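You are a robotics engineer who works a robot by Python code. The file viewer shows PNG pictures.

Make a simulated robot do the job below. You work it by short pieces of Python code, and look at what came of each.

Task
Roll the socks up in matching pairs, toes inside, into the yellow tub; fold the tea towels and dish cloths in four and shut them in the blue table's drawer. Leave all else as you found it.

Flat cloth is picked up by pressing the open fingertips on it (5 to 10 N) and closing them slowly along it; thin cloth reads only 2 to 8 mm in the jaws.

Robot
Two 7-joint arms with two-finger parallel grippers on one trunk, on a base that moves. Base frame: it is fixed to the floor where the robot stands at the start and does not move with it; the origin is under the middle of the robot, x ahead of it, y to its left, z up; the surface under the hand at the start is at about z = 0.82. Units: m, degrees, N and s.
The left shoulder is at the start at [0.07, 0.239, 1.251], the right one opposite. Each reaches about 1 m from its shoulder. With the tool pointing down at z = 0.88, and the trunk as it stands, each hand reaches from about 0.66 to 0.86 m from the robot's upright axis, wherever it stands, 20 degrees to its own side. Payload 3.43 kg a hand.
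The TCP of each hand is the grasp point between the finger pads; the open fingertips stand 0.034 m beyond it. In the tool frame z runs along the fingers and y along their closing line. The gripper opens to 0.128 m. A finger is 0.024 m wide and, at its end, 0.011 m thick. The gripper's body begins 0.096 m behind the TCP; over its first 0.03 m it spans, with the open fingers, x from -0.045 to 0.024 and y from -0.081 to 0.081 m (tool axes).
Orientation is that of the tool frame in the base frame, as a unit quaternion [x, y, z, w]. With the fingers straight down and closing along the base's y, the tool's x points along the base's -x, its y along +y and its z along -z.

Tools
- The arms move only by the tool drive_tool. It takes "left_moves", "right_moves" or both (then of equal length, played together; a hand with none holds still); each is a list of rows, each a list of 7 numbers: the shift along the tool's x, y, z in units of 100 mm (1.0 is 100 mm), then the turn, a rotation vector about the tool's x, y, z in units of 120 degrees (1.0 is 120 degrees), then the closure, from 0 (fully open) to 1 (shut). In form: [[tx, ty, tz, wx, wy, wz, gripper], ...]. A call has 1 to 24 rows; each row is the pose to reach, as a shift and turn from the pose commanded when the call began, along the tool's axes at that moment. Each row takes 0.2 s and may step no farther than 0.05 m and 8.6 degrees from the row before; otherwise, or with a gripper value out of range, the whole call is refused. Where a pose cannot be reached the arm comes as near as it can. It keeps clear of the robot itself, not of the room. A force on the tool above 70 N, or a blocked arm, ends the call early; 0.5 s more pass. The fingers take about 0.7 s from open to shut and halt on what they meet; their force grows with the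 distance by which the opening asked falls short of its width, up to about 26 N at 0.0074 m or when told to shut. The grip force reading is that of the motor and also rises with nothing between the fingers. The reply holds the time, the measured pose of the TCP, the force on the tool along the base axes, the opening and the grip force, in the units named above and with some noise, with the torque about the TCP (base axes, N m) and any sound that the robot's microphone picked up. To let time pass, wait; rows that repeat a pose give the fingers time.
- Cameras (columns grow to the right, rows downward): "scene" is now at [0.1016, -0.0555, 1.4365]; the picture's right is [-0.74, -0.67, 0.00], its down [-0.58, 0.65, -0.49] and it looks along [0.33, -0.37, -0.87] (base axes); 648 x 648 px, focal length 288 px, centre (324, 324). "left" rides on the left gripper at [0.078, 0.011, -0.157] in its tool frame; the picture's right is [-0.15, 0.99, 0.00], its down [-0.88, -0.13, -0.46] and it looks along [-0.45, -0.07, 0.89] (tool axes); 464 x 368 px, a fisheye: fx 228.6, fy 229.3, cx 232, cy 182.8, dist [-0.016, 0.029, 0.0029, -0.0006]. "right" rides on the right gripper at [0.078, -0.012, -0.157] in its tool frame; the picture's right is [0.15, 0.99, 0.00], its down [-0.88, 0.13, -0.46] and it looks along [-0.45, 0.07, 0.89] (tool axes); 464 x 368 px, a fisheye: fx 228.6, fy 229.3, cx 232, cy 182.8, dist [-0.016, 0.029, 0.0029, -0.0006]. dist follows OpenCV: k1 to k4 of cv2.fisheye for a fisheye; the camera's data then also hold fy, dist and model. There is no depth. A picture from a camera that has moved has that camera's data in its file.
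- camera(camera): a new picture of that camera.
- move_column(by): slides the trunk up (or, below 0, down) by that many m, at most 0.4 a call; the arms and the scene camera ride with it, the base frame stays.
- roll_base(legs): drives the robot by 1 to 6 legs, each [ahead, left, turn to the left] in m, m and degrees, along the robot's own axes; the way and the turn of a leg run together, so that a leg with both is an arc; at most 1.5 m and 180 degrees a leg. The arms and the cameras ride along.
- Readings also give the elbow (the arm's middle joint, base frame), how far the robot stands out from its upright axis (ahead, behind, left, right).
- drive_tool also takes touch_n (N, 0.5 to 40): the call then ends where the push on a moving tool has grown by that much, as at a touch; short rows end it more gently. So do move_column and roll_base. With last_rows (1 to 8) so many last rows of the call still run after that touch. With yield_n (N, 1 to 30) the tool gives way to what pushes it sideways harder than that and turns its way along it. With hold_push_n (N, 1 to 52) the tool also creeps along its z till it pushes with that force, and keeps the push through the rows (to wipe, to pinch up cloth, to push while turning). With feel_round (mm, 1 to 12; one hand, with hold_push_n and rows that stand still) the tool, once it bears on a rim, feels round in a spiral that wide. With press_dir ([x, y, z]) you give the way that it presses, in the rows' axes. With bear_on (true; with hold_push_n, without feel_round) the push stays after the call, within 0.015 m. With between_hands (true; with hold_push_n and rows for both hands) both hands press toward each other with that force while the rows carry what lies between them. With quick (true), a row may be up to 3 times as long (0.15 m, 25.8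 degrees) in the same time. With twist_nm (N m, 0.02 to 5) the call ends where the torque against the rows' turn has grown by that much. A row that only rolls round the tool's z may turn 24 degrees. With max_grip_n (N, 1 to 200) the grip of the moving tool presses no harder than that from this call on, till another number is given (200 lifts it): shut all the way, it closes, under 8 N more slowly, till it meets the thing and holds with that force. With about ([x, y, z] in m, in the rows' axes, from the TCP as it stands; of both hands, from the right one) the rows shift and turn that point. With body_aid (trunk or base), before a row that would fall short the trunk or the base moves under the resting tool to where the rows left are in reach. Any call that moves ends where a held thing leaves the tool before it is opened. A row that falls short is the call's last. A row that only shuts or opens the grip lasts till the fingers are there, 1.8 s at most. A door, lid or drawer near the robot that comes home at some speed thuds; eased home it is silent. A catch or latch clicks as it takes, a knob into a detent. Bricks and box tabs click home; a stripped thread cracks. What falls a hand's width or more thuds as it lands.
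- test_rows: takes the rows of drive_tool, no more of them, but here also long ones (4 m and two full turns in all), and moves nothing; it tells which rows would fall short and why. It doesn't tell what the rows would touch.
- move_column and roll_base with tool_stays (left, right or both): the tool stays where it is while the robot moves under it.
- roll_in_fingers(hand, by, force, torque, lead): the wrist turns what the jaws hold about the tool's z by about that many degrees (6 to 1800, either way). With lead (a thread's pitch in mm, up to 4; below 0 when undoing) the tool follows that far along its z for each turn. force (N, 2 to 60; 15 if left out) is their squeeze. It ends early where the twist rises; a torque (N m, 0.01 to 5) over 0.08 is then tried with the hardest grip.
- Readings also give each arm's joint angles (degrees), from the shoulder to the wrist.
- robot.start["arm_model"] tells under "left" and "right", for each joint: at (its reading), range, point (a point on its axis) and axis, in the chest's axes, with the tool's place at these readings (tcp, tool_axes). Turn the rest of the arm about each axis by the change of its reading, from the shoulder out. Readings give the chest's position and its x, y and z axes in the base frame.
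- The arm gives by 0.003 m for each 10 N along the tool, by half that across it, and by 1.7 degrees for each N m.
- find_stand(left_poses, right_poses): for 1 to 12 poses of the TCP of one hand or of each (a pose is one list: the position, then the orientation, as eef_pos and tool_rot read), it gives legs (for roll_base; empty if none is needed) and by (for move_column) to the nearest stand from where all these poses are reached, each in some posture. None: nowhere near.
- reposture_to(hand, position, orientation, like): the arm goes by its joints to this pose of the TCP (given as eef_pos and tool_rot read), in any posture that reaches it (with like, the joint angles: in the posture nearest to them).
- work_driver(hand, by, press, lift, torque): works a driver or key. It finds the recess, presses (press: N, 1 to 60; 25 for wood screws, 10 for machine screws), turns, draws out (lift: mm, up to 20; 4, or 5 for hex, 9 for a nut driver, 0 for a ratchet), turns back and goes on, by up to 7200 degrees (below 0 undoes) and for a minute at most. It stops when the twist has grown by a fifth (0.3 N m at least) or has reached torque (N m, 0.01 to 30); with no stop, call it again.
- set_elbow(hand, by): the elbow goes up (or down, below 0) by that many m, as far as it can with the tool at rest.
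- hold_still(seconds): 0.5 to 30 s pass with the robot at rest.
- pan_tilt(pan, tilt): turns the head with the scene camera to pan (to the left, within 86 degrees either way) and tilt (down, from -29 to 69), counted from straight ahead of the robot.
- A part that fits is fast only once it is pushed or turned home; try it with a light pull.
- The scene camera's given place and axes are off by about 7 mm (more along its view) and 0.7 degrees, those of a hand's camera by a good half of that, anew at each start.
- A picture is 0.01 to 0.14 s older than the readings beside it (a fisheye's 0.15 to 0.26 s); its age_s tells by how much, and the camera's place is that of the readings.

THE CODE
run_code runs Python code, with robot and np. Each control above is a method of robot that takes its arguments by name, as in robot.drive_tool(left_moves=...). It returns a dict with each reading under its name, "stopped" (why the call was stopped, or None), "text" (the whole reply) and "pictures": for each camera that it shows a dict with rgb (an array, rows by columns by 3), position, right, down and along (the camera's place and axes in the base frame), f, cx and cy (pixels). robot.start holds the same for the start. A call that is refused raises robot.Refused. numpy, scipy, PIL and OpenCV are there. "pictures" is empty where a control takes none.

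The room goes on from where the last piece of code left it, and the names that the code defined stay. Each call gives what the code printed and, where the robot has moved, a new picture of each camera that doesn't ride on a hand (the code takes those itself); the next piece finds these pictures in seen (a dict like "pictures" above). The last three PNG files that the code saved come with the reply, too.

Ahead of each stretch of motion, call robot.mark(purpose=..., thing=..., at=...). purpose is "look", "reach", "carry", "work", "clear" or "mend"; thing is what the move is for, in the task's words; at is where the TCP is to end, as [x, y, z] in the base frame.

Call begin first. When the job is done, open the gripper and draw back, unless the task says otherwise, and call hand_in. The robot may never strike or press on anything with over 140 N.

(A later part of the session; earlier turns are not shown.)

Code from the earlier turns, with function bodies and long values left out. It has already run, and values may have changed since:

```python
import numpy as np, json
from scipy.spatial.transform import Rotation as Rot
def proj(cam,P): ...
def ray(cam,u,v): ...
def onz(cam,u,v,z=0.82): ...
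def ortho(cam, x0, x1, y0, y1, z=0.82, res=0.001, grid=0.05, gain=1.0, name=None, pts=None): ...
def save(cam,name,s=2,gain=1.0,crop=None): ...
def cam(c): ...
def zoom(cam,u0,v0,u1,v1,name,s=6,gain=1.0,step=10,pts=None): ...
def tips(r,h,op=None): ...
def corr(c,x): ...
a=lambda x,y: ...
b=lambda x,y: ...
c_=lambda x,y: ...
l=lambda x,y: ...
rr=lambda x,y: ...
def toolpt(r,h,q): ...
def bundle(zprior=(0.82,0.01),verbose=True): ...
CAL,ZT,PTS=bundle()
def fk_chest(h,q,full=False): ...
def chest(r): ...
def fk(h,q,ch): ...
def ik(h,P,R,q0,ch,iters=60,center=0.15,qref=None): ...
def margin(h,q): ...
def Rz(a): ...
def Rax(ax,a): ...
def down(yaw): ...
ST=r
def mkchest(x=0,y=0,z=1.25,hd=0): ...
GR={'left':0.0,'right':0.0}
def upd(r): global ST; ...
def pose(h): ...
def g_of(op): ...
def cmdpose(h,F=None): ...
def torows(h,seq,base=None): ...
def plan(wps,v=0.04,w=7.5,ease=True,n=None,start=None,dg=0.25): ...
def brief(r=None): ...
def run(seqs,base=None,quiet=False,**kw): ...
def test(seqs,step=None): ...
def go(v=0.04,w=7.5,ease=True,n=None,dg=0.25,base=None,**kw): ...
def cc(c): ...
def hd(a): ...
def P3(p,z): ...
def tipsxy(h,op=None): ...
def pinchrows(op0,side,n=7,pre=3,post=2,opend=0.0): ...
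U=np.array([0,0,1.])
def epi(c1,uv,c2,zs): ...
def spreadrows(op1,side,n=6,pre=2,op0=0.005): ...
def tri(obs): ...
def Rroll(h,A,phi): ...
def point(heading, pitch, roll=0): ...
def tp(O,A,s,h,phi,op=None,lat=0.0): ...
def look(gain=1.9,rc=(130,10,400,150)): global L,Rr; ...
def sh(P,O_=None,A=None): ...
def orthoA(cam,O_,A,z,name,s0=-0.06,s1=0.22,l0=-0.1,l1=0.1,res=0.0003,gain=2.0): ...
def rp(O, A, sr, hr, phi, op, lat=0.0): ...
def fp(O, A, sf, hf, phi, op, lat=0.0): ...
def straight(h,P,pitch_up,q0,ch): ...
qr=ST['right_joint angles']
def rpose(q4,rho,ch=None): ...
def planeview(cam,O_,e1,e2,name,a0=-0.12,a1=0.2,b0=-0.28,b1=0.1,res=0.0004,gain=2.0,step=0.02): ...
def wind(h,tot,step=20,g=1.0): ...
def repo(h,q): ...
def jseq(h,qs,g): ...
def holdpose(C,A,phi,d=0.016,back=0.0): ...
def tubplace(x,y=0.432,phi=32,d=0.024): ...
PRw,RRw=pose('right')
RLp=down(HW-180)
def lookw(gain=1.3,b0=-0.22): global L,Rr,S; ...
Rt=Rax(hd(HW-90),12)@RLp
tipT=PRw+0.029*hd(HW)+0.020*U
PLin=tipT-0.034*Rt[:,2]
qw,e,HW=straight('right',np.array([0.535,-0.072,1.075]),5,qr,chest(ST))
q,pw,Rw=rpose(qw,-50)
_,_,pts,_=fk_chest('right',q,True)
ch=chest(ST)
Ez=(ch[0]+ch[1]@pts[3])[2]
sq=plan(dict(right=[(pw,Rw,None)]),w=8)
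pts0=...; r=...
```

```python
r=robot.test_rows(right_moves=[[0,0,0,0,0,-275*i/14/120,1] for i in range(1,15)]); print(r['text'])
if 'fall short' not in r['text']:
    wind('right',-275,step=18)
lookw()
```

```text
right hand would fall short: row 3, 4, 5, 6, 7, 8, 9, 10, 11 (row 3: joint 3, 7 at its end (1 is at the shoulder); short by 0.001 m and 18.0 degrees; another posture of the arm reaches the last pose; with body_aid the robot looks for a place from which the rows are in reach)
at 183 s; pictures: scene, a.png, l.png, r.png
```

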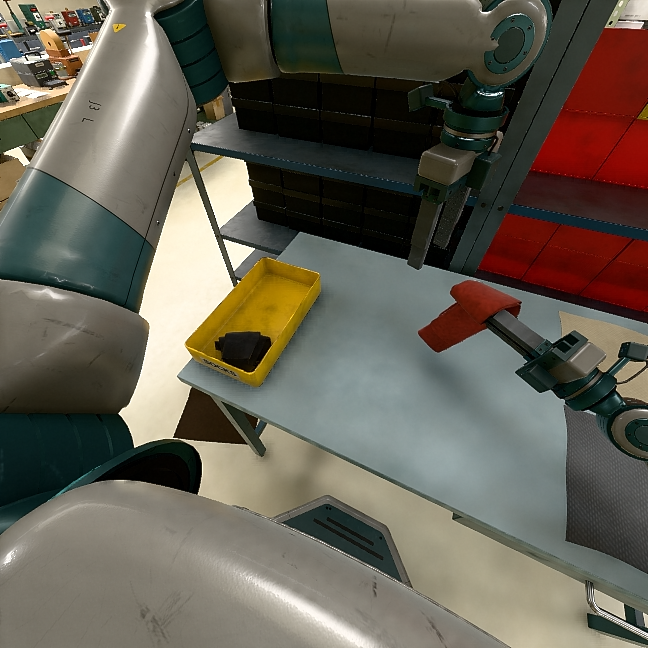

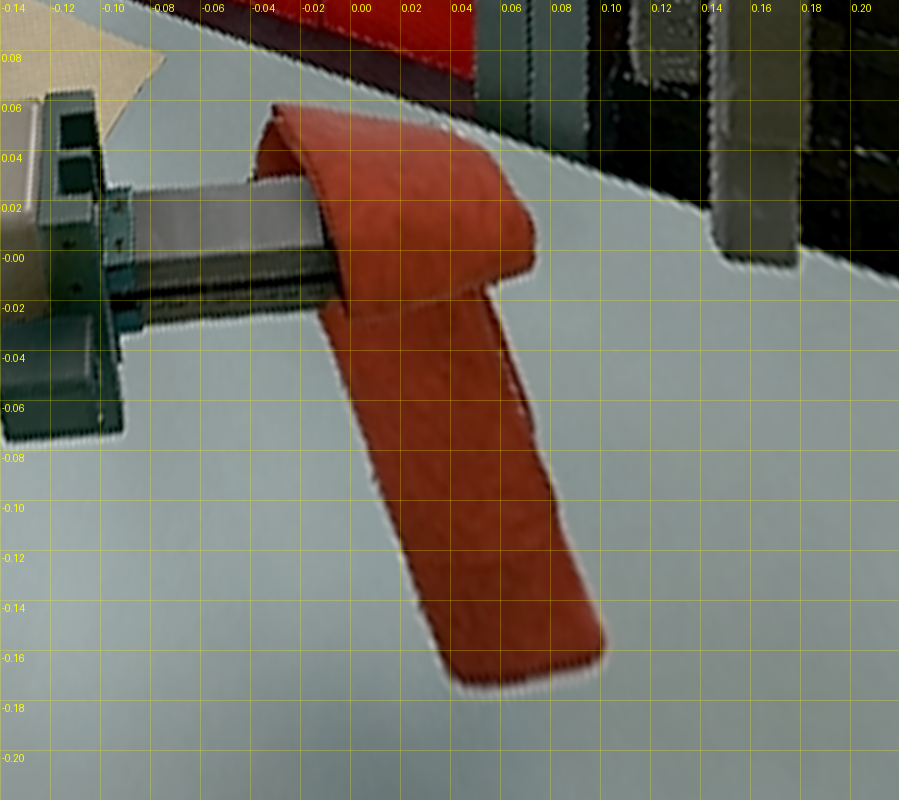

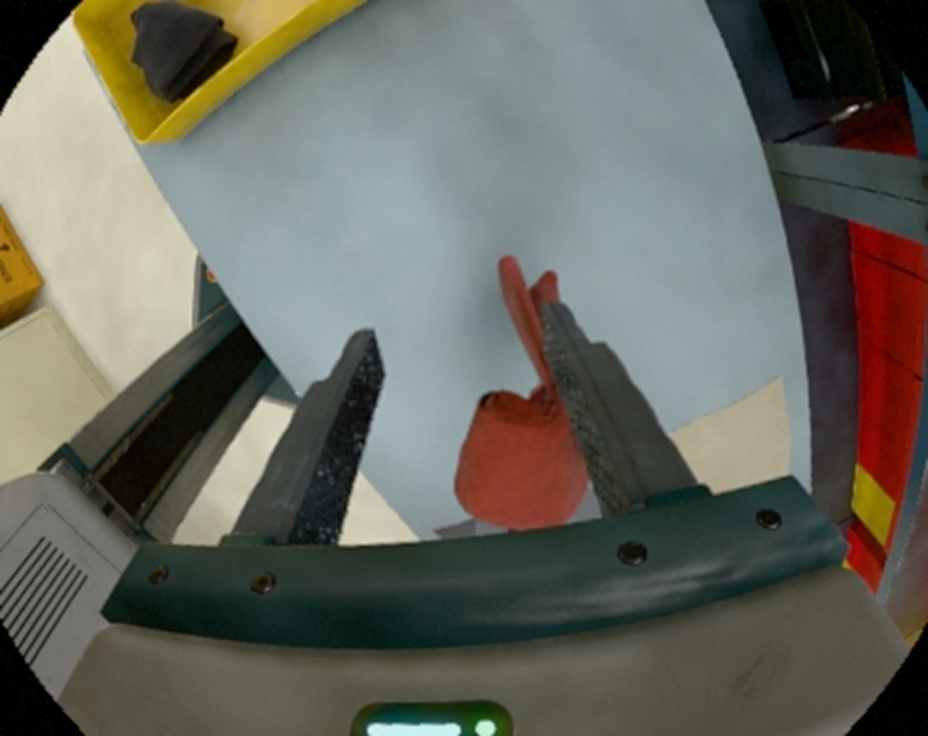

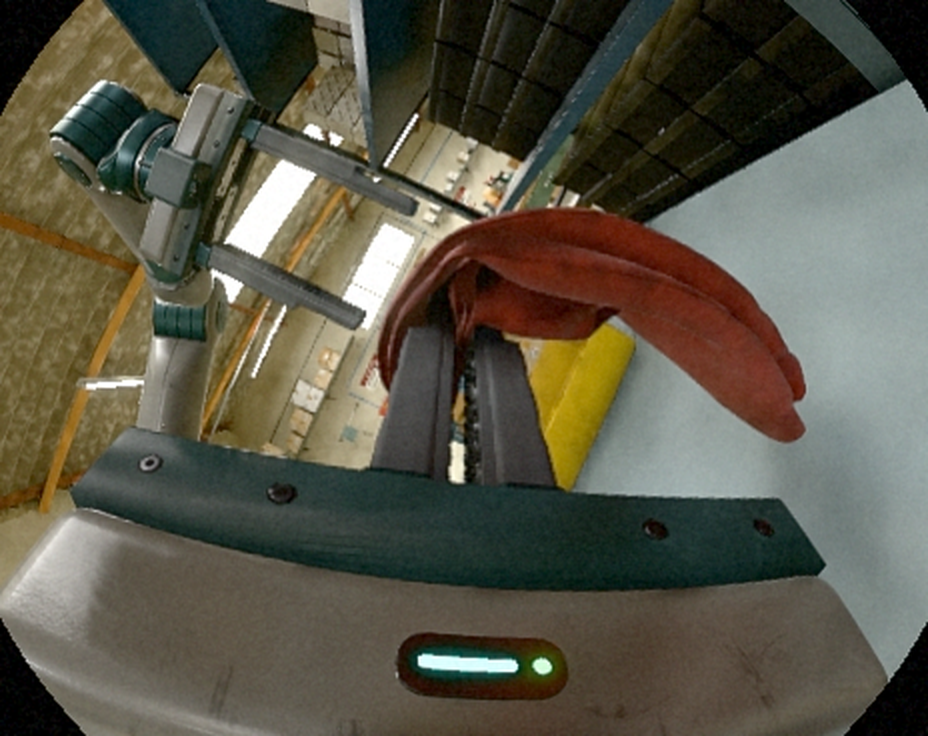

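```python
q0=np.array(ST['right_joint angles'])
for j6m,j6e in ((0,0),(-0.5,-0.5),(3,3),(6,6)):
    n=24; qs=[]
    for i in range(1,n+1):
        q=q0.copy(); q[4]=q0[4]+(-158-q0[4])*i/n; q[5]=np.interp(i,[0,1,n],[q0[5],j6m,j6e]); q[6]=q0[6]+(-168-q0[6])*i/n; qs.append(q)
    print(j6m,j6e); test({'right':jseq('right',qs,1.0)})
```

```text
0 0
24 rows: every row is in reach
-0.5 -0.5
24 rows: every row is in reach
3 3
24 rows: every row is in reach
6 6
24 rows: every row is in reach
at 183 s; pictures: scene
```

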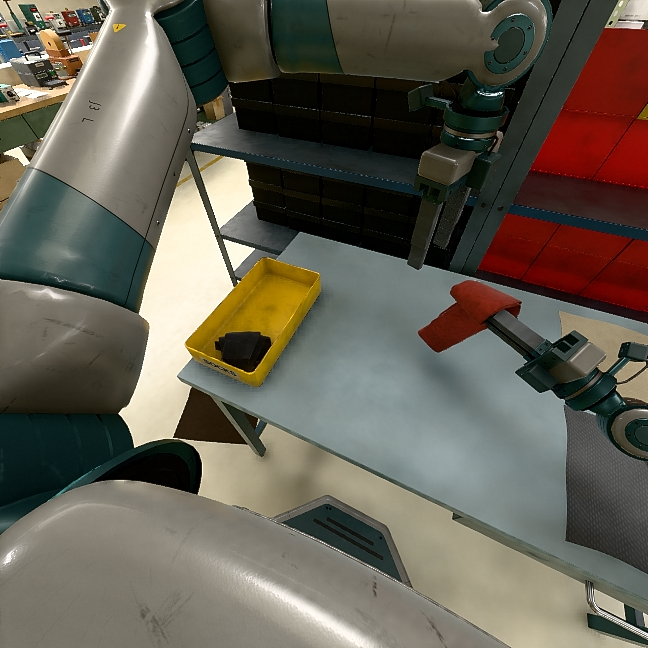

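```python
qs=[]
for i in (1,2):
    q=q0.copy(); q[4]-=5*i; q[5]=q0[5]*(1-i/2); qs.append(q)
run({'right':jseq('right',qs,1.0)})
r=robot.test_rows(right_moves=[[0,0,0,0,0,-265*i/14/120,1] for i in range(1,15)]); print(r['text'])
if 'fall short' not in r['text']:
    wind('right',-265,step=18)
PRw,RRw=pose('right'); HW=np.degrees(np.arctan2(RRw[1,2],RRw[0,2])); lookw()
```

```text
left [0.5738, 0.053, 1.1634] z [-0.  0. -1.] y [ 0.94 -0.34 -0.  ] F [0.3, -1.3, 0.1] op 0.0702 gf 0.2 q [112.7, 22.0, -98.4, 98.5, 110.7, -87.5, -35.3]
right [0.5307, -0.0702, 1.0693] z [0.43 0.9  0.07] y [ 0.45 -0.15 -0.88] F [-1.9, 5.5, -0.7] op 0.0051 gf 26.0 q [37.1, 54.1, -59.2, 127.1, 98.7, -1.3, -158.7]
t 184.1 stopped None ["right joints allow a turn about the tool's z of: [360.0, -270.0]"]
every row is in reach
left [0.5738, 0.053, 1.1634] z [-0.  0. -1.] y [ 0.94 -0.34 -0.  ] F [0.3, -1.3, 0.6] op 0.0702 gf 0.1 q [112.8, 22.0, -98.3, 98.3, 110.9, -87.7, -35.4]
right [0.5298, -0.0697, 1.0696] z [0.44 0.9  0.07] y [-0.81  0.43 -0.4 ] F [-2.0, 5.8, -1.4] op 0.0051 gf 26.2 q [38.4, 54.5, -60.7, 127.7, -151.0, 0.6, -173.6]
t 188.2 stopped None ["right joints allow a turn about the tool's z of: [360.0, -10.0]"]
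at 189 s; pictures: scene, a.png, l.png, r.png
```

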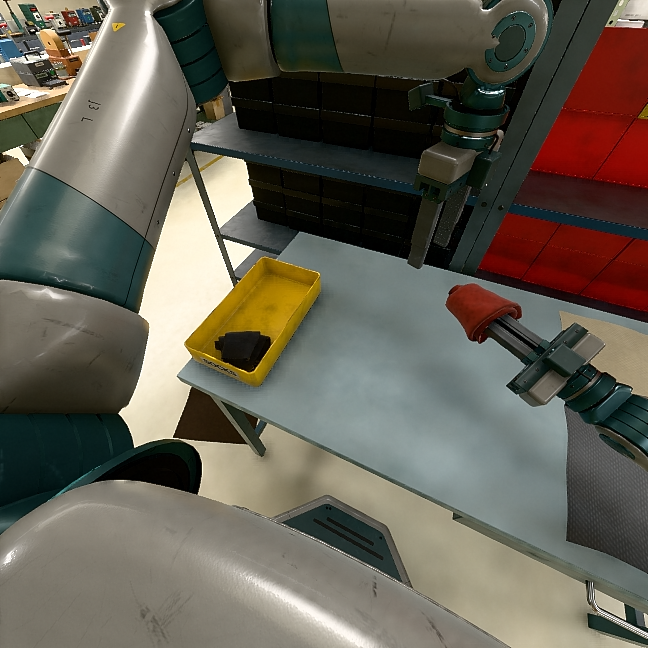

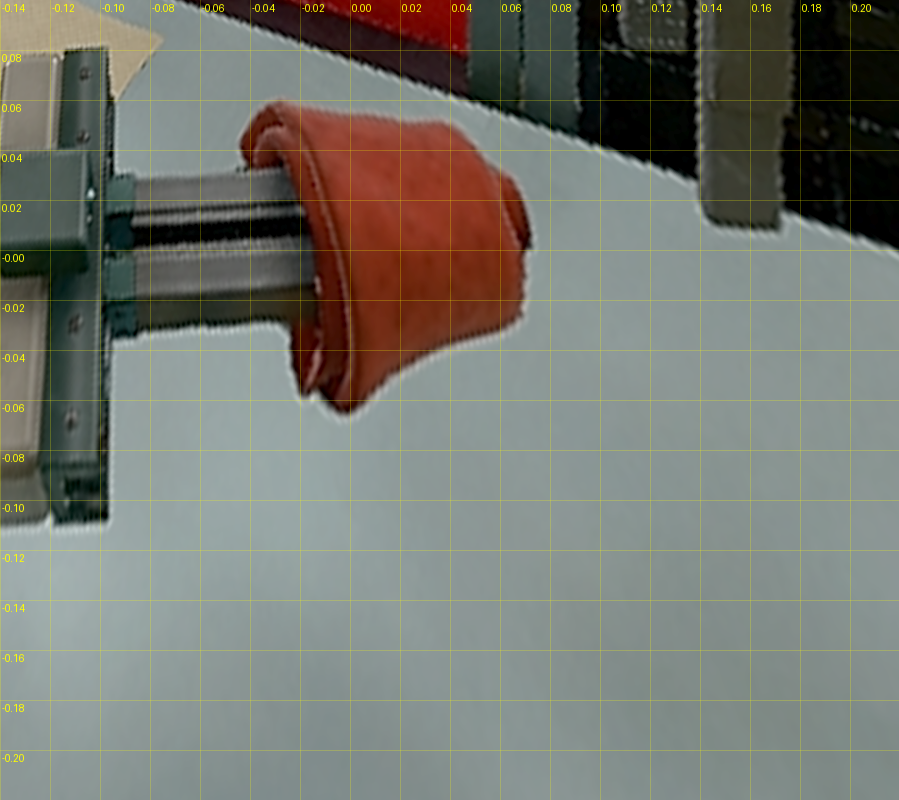

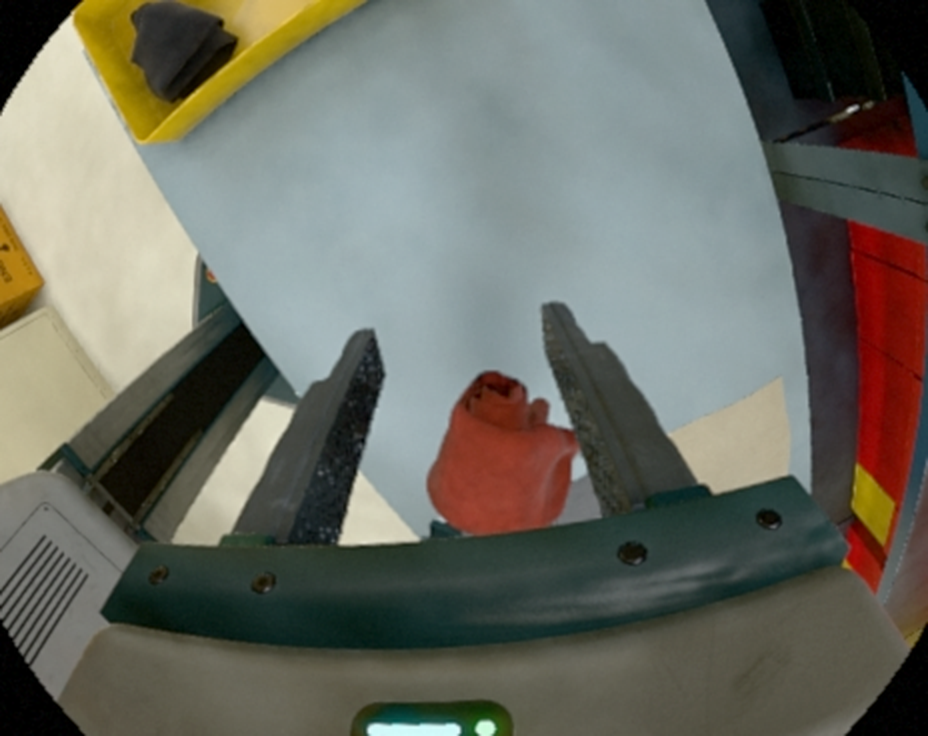

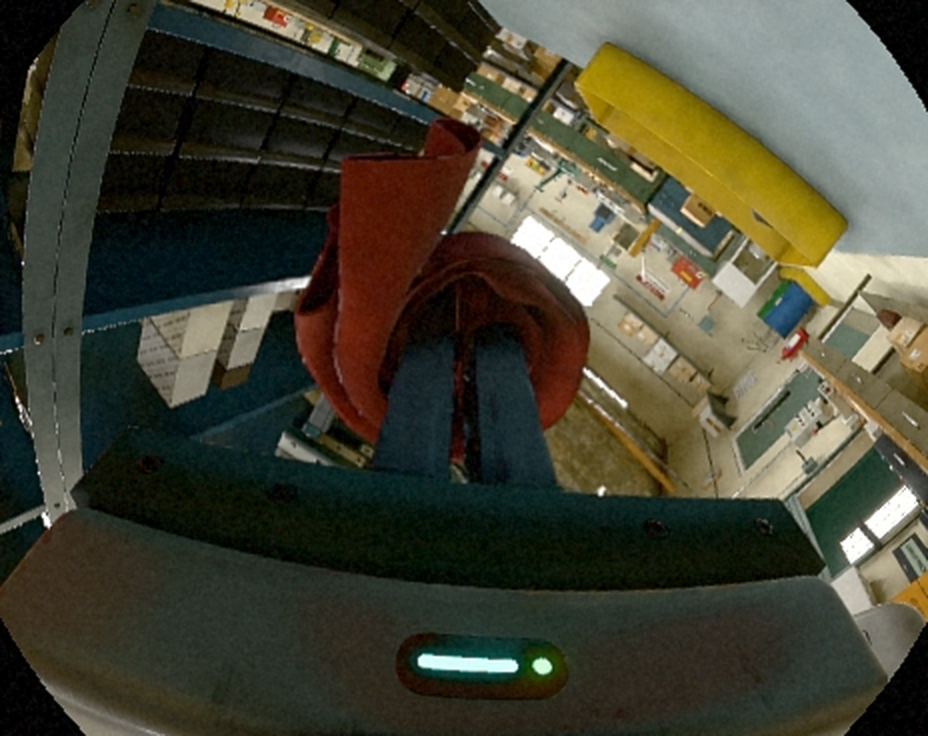

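```python
AX=RRw[:,2].copy(); AW=HW-90
Cg=PRw+0.057*AX
p1,R1=holdpose(Cg+0.01*AX,AW,15,d=0.026,back=0.07); p2,R2=holdpose(Cg,AW,25,d=0.026,back=0.03); p3,R3=holdpose(Cg,AW,28,d=0.026)
sq=plan(dict(left=[(p1,R1,0.10),(p2,R2,0.10),(p3,R3,0.10)]),v=0.03,w=8); r=test(sq)
if 'fall short' not in r['text']:
    robot.mark(purpose="reach", thing="red sock roll", at=list(p3))
    run(sq,quiet=True); L=cc('left'); save(L,'l0.png',gain=1.3)
    r=upd(robot.drive_tool(left_moves=[[0,0,0,0,0,0,1.0]],max_grip_n=15)); GR['left']=1.; brief()
S=cc('scene'); planeview(S,pose('right')[0],hd(HW),U,'a.png',a0=-0.14,a1=0.22,b0=-0.14,gain=1.3); L=cc('left'); save(L,'l.png',gain=1.3)
```

```text
6 rows: every row is in reach
left [0.56, -0.02, 1.0806] z [-0.42  0.2  -0.88] y [ 0.79 -0.39 -0.47] F [3.6, 2.4, -0.9] op 0.021 gf 9.9 q [100.9, 3.0, -101.8, 71.7, 122.3, -103.8, -48.0]
right [0.5293, -0.0699, 1.0701] z [0.44 0.9  0.07] y [-0.82  0.43 -0.39] F [-5.3, 2.4, 0.5] op 0.0054 gf 25.9 q [38.5, 54.6, -61.0, 127.6, -151.0, 0.4, -173.4]
t 194.8 stopped None ['left_mean force: [1.06, 0.89, -0.84]', 'right_mean force: [-2.75, 4.73, -0.09]', "left joints allow a turn about the tool's z of: [130.0, -240.0]"]
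at 196 s; pictures: scene, l0.png, a.png, l.png
```

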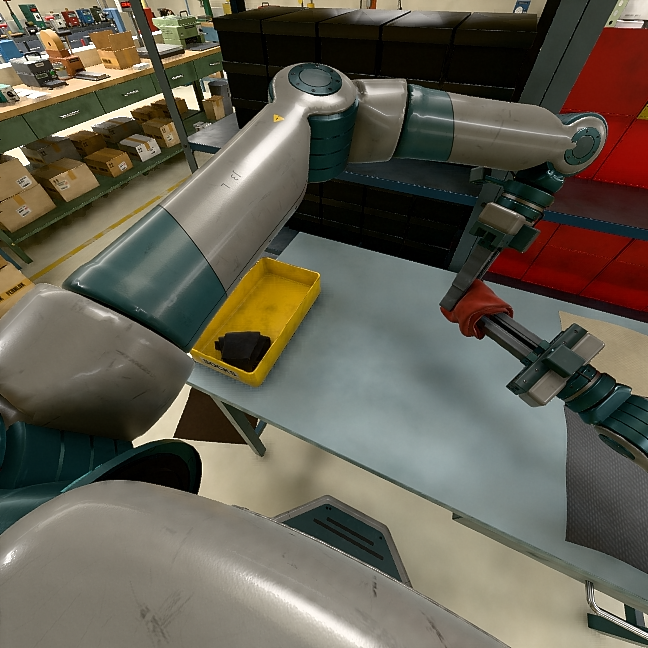

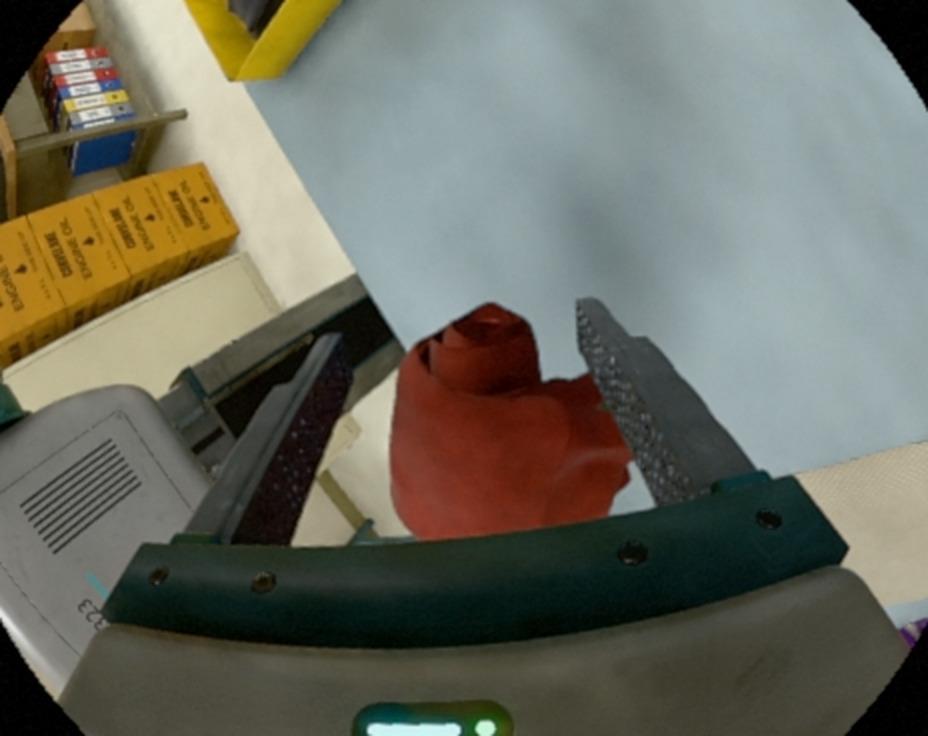

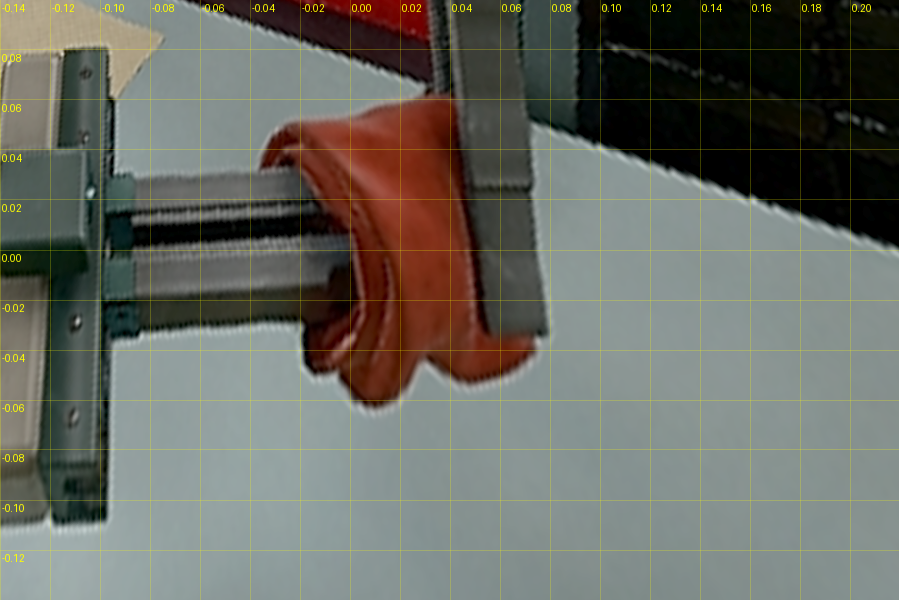

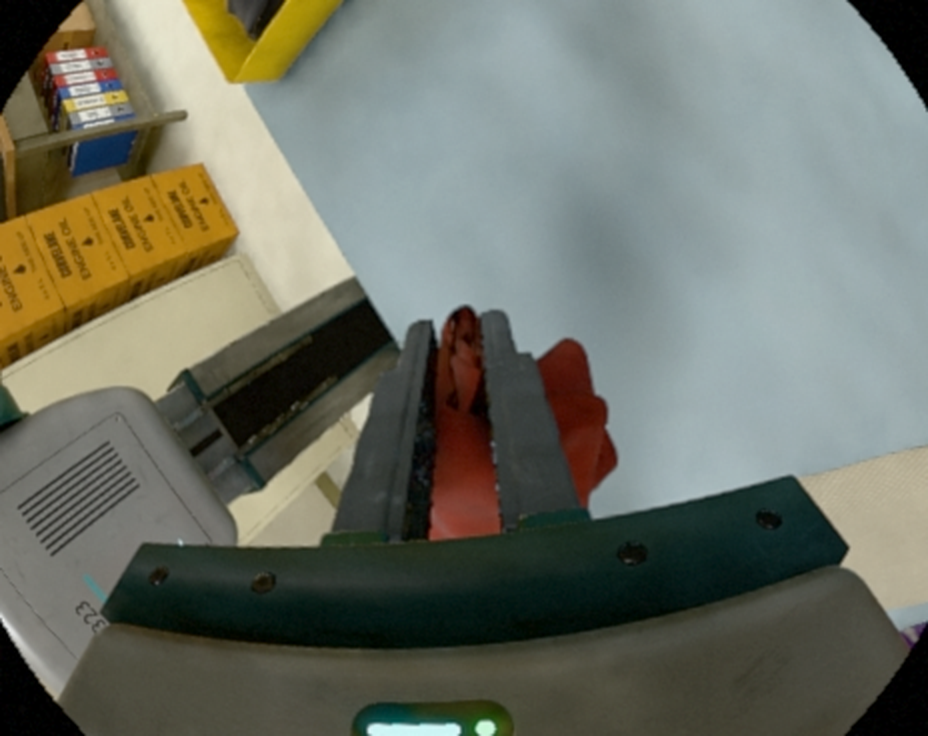

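```python
r=upd(robot.drive_tool(right_moves=[[0,0,0,0,0,0,g_of(0.010)]])); GR['right']=g_of(0.010); print(ST['right_opening'],ST['right_grasp_force'])
robot.mark(purpose="carry", thing="red sock roll", at=list(holdpose(Cg+0.115*AX,AW,10,d=0.026)[0]))
pe,Re=holdpose(Cg+0.07*AX,AW,28,d=0.026); pf_,Rf_=holdpose(Cg+0.12*AX,AW,12,d=0.026)
go(left=[(pe,Re,None),(pf_,Rf_,None)],v=0.014)
S=cc('scene'); planeview(S,pose('right')[0],hd(HW),U,'a.png',a0=-0.06,a1=0.30,b0=-0.14,gain=1.3); L=cc('left'); save(L,'l.png',gain=1.3); Rr=cc('right'); save(Rr,'r.png',gain=1.3)
```

```text
0.0102 3.7
left [0.6082, 0.0875, 1.0887] z [-0.19  0.09 -0.98] y [ 0.88 -0.44 -0.21] F [0.0, -0.4, -0.9] op 0.0132 gf 13.3 q [104.3, 19.9, -101.8, 86.0, 111.5, -93.7, -52.5]
right [0.5302, -0.0691, 1.0699] z [0.43 0.9  0.07] y [-0.81  0.42 -0.4 ] F [-2.1, 5.1, -0.4] op 0.009 gf 0.0 q [38.5, 54.5, -61.2, 127.3, -151.4, 0.0, -173.7]
t 199.3 stopped None ["left joints allow a turn about the tool's z of: [120.0, -240.0]"]
at 200 s; pictures: scene, a.png, l.png, r.png
```

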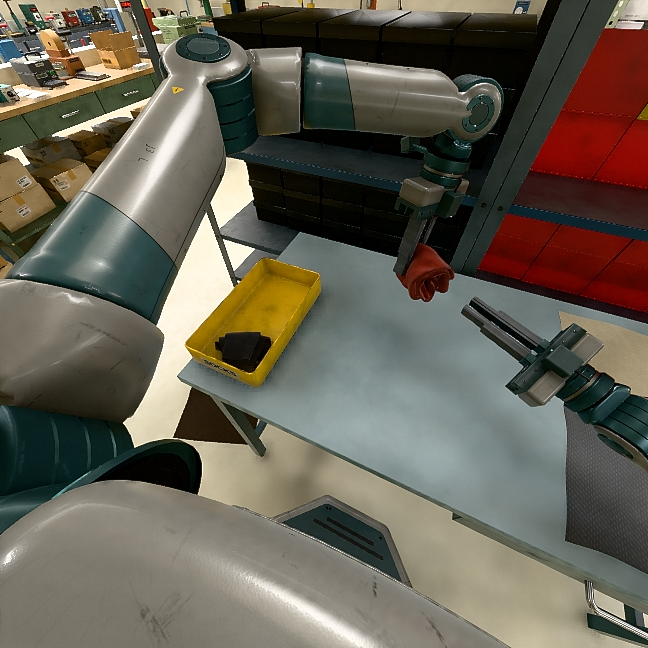

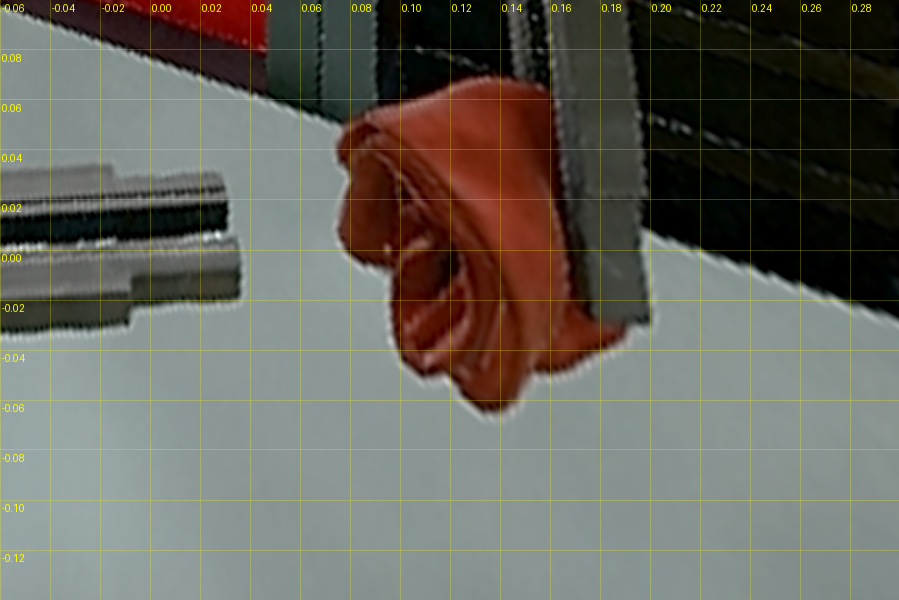

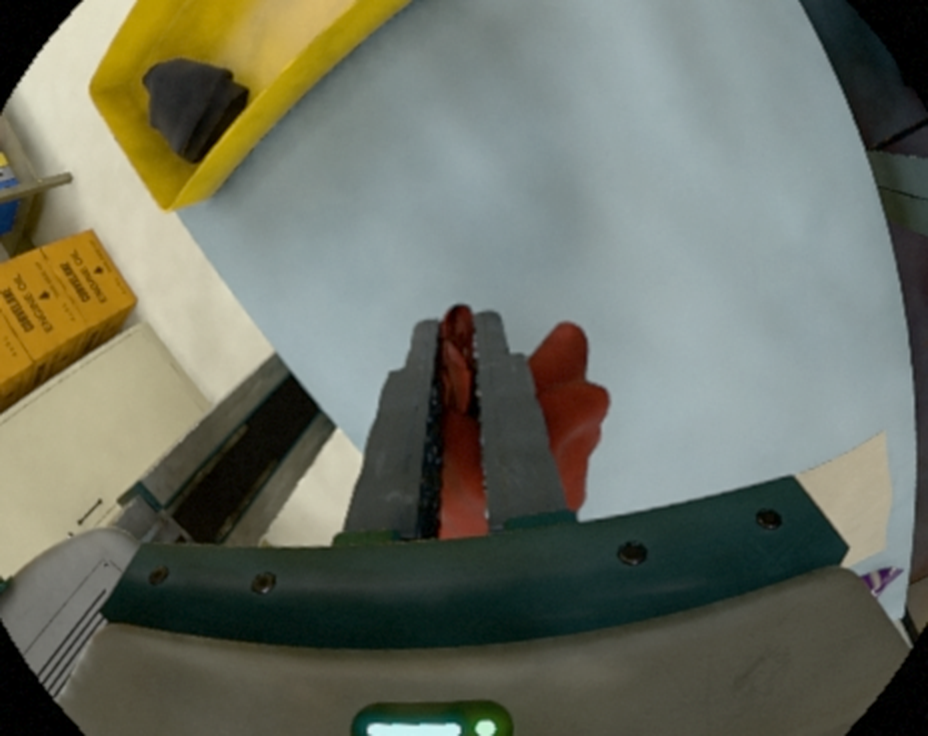

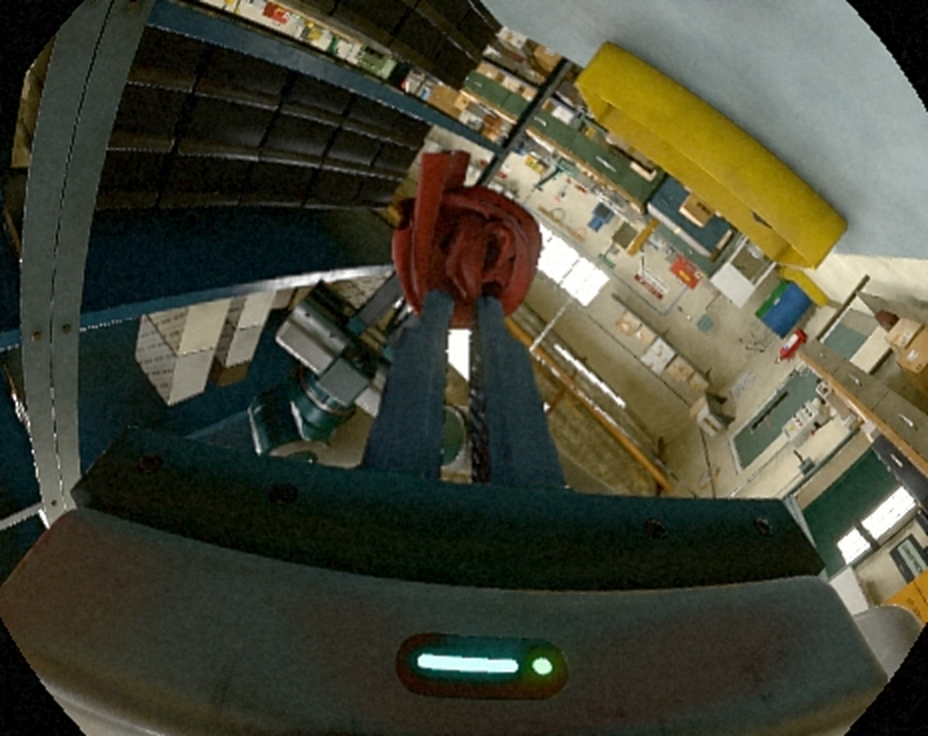

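```python
d=0.026; y=0.452; phi=35
w=[holdpose([0.54,0.33,1.02],-10,22,d=d),holdpose([0.505,y,0.945],0,33,d=d),holdpose([0.512,y,0.895],0,phi,d=d)]
w2=[holdpose([0.53,y,0.877],0,phi,d=d),holdpose([0.55,y,0.867],0,phi,d=d)]
sq=plan(dict(left=[x+(None,) for x in w+w2]),v=0.03); r=test(sq)
if 'fall short' not in r['text']:
    robot.mark(purpose="carry", thing="red sock roll", at=list(w2[-1][0]))
    run(sq)
L=cc('left'); save(L,'l.png',gain=1.3); S=cc('scene'); zoom(S,170,240,340,400,'a.png',s=6,gain=1.3,step=0)
```

```text
18 rows: every row is in reach
left [0.5534, 0.4533, 0.8738] z [-0.57 -0.   -0.82] y [ 0.82  0.   -0.57] F [-0.1, 0.7, 0.0] op 0.0129 gf 14.9 q [86.3, 45.7, -115.4, 67.2, 110.2, -96.2, -72.0]
right [0.53, -0.0678, 1.0701] z [0.44 0.9  0.07] y [-0.81  0.42 -0.4 ] F [-2.2, 4.9, -0.8] op 0.009 gf 0.0 q [38.6, 54.5, -61.2, 127.3, -151.4, 0.1, -173.7]
t 204.3 stopped None ["left joints allow a turn about the tool's z of: [100.0, -250.0]"]
at 206 s; pictures: scene, l.png, a.png
```

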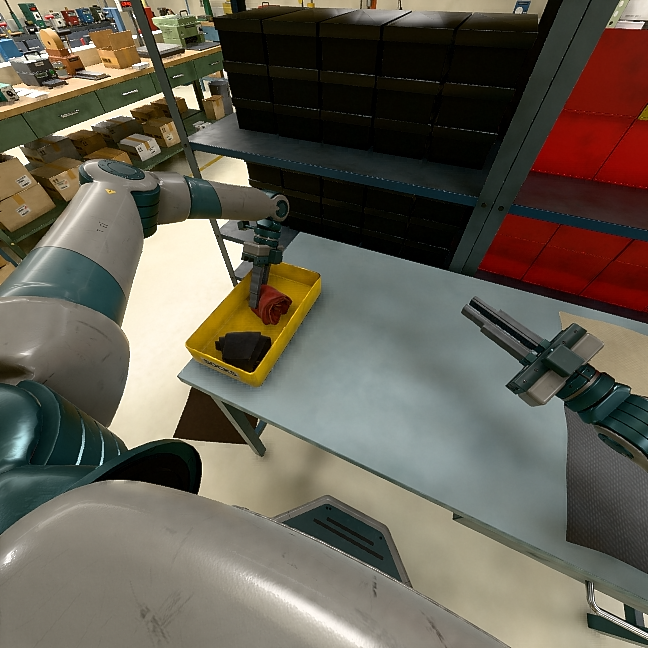

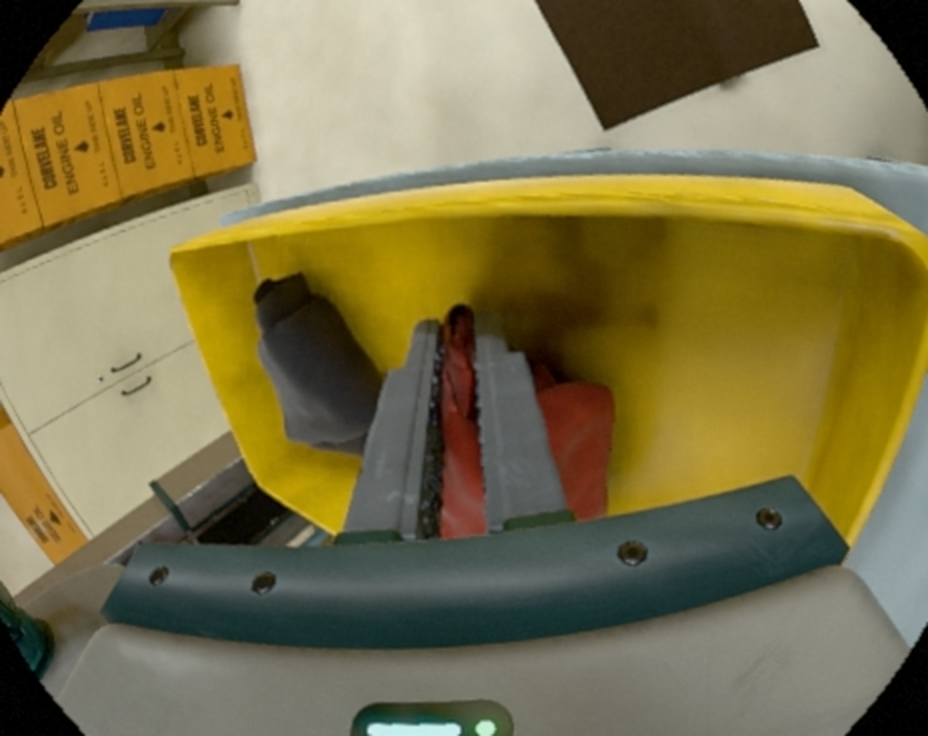

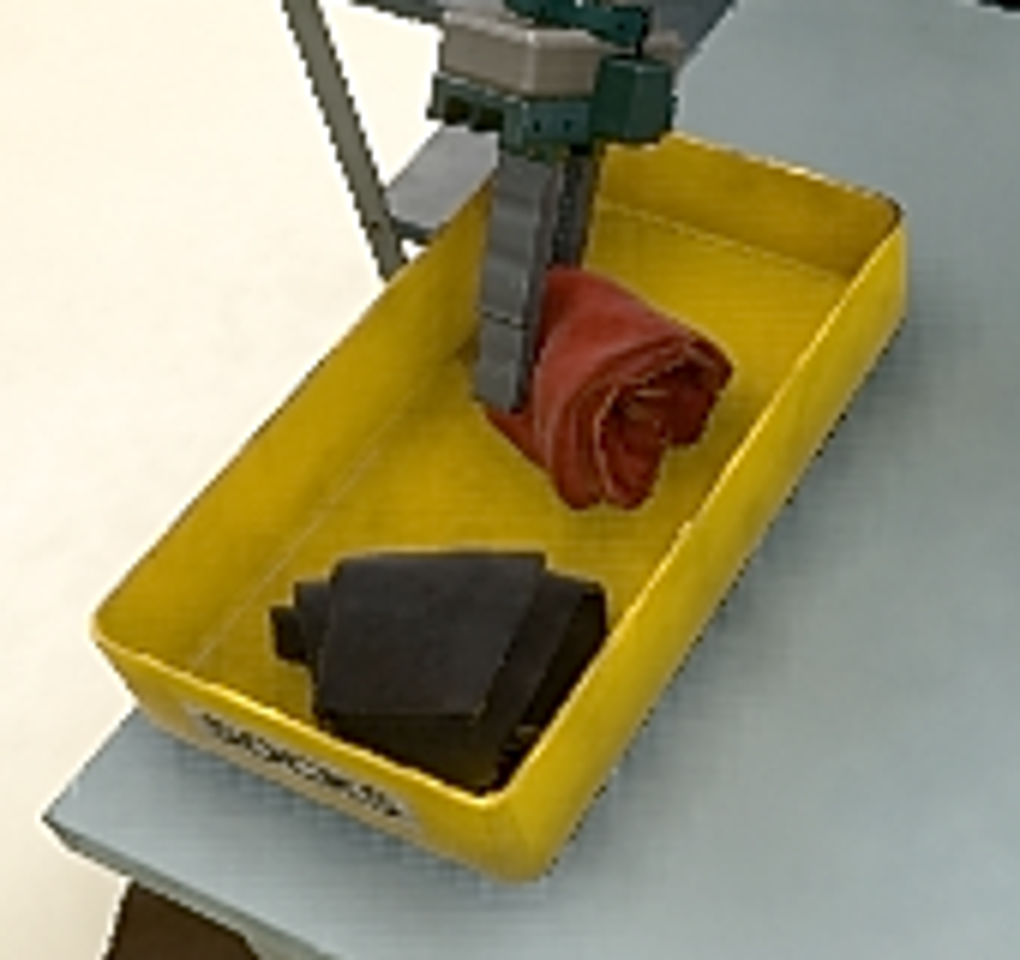

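```python
p,R=pose('left'); GR['left']=g_of(ST['left_opening'])
robot.mark(purpose="clear", thing="red sock roll", at=[0.56,0.44,0.99])
go(left=[(p+0.005*U,R,0.035),(p+0.012*U+[0,0.008,0]-0.012*R[:,2],R,0.055),(p-0.07*R[:,2]+0.03*U+[0,0.01,0],Rroll('left',0,22),0.055),([0.55,0.44,0.99],Rroll('left',0,5),0.055)],v=0.025,dg=0.1,max_grip_n=200)
L=cc('left'); save(L,'l.png',gain=1.5); S=cc('scene'); zoom(S,170,240,340,400,'a.png',s=6,gain=1.5,step=0)
```

```text
left [0.5508, 0.4389, 0.99] z [-0.09  0.   -1.  ] y [ 1.   -0.   -0.09] F [0.9, -0.1, -0.2] op 0.0549 gf 0.0 q [102.3, 64.0, -110.6, 102.3, 96.1, -83.5, -53.5]
right [0.5305, -0.0676, 1.0698] z [0.43 0.9  0.07] y [-0.81  0.42 -0.4 ] F [-2.1, 4.9, -0.9] op 0.009 gf 0.1 q [38.7, 54.4, -61.4, 127.2, -151.6, 0.0, -173.4]
t 209.0 stopped None ["left joints allow a turn about the tool's z of: [110.0, -220.0]"]
at 209 s; pictures: scene, l.png, a.png
```

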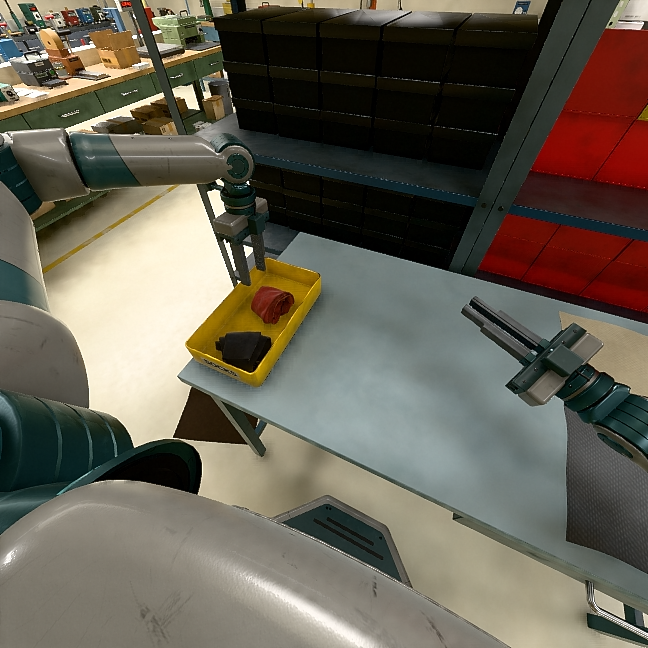

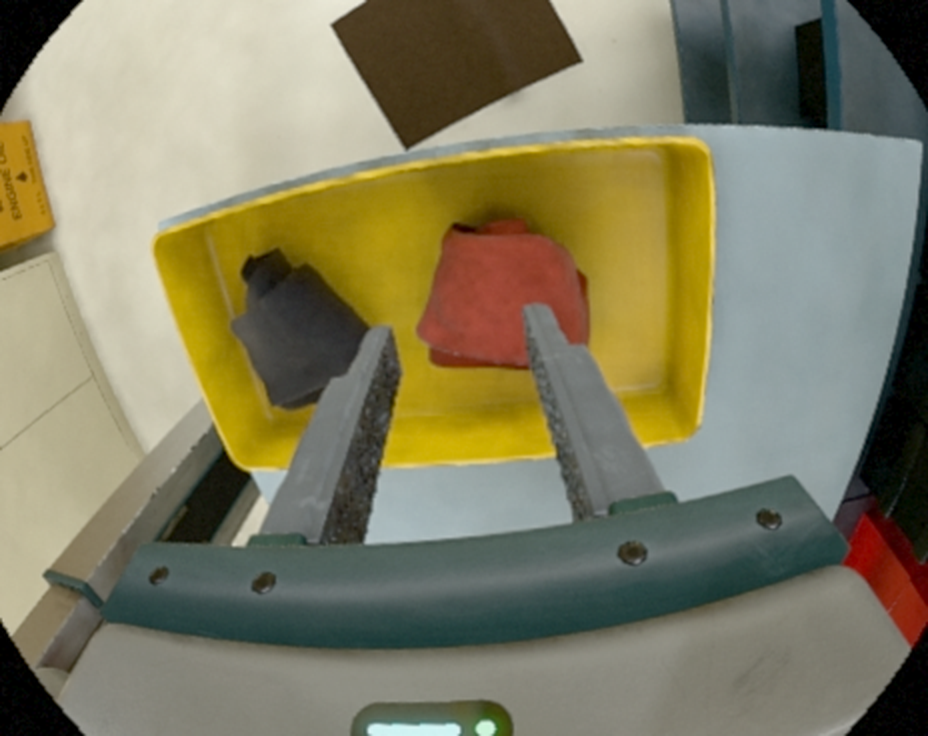

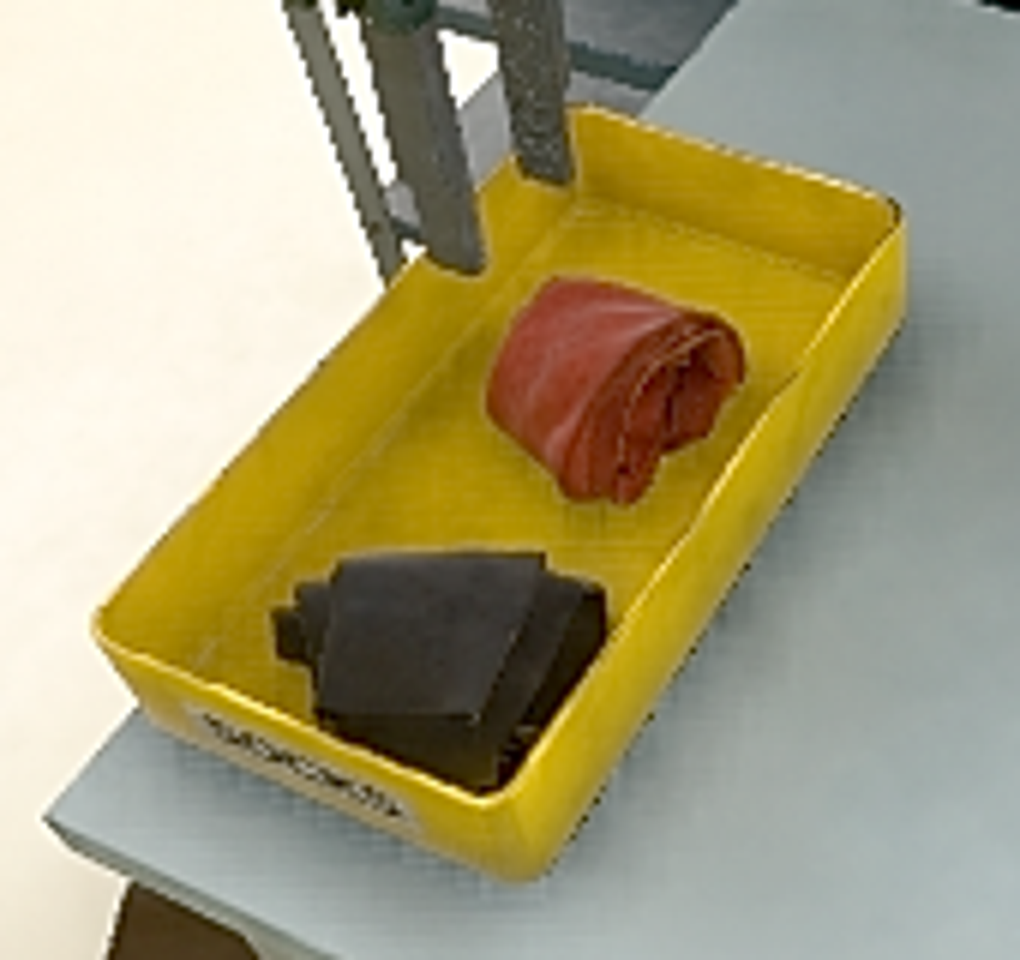

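```python
ch=chest(ST)
PRp=np.array([0.495,-0.115,0.93]); PLp=np.array([0.495,0.115,0.93])
q,ep,er=ik('right',PRp,down(90),[70,35,-90,115,70,-85,-40],ch,iters=100); print(np.round(q),ep,er)
robot.mark(purpose="reach", thing="grey dish cloth", at=[0.455,-0.582,0.857])
try:
    r=upd(robot.reposture_to(hand='right',position=list(map(float,PRp)),orientation=list(map(float,Rot.from_matrix(down(90)).as_quat())),like=[float(a) for a in q])); brief()
except robot.Refused as e: print('refused',e)
```

```text
[ 85.  33. -99. 119.  81. -82.  -3.] 6.985564949629822e-06 0.002397849087500874
left [0.5504, 0.4395, 0.9901] z [-0.09  0.   -1.  ] y [ 1.    0.   -0.09] F [-0.1, -0.7, -0.1] op 0.0549 gf 0.0 q [102.3, 64.1, -110.6, 102.3, 96.2, -83.5, -53.5]
right [0.495, -0.1146, 0.93] z [-0. -0. -1.] y [-1. -0.  0.] F [0.4, 0.0, 1.2] op 0.009 gf 0.1 q [84.1, 33.3, -96.8, 119.8, 80.6, -83.9, -2.8]
t 216.6 stopped None []
at 217 s; pictures: scene
```

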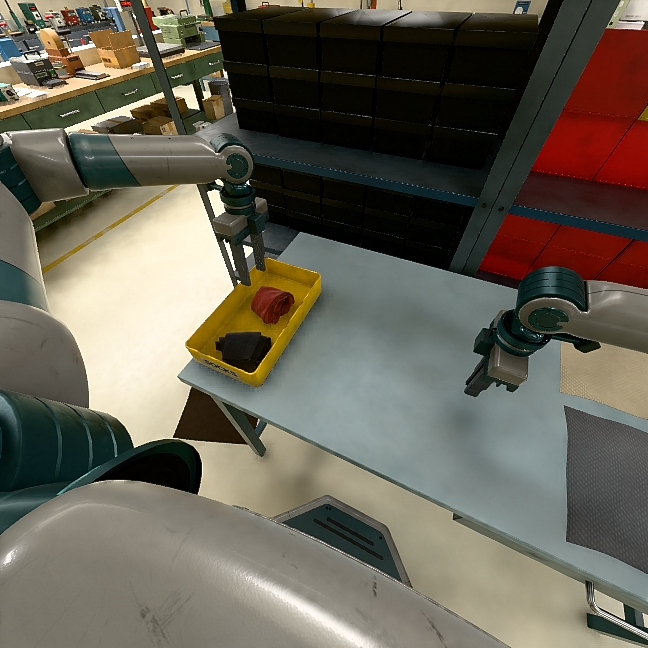

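```python
go(left=[(PLp,down(-90),0.04)],right=[(PRp,down(90),0.04)],v=0.045,quiet=True)
r=upd(robot.roll_base(legs=[[-0.04,-0.466,0]])); brief(); print(ST['robot x, y, heading'],ST['chest position'])
r=upd(robot.pan_tilt(pan=-12,tilt=55))
S=cc('scene'); save(S,'a.png'); ortho(S,0.15,1.0,-1.05,0.2,z=ZT,res=0.001,name='o.png');
```

```text
left [0.4551, -0.3576, 0.9299] z [-0.  0. -1.] y [ 1.  0. -0.] F [0.4, -1.3, -0.3] op 0.0408 gf 0.1 q [94.2, 31.1, -109.5, 119.8, 84.3, -73.4, -0.9]
right [0.4544, -0.5869, 0.9302] z [-0.  0. -1.] y [-1.  0.  0.] F [-1.1, -0.6, 0.7] op 0.0411 gf 0.1 q [84.1, 33.4, -96.6, 120.0, 80.6, -83.8, -2.5]
t 222.7 stopped None []
[-0.041, -0.4711, 0.0] [-0.0352, -0.4708, 1.2512]
at 224 s; pictures: scene, a.png, o.png
```

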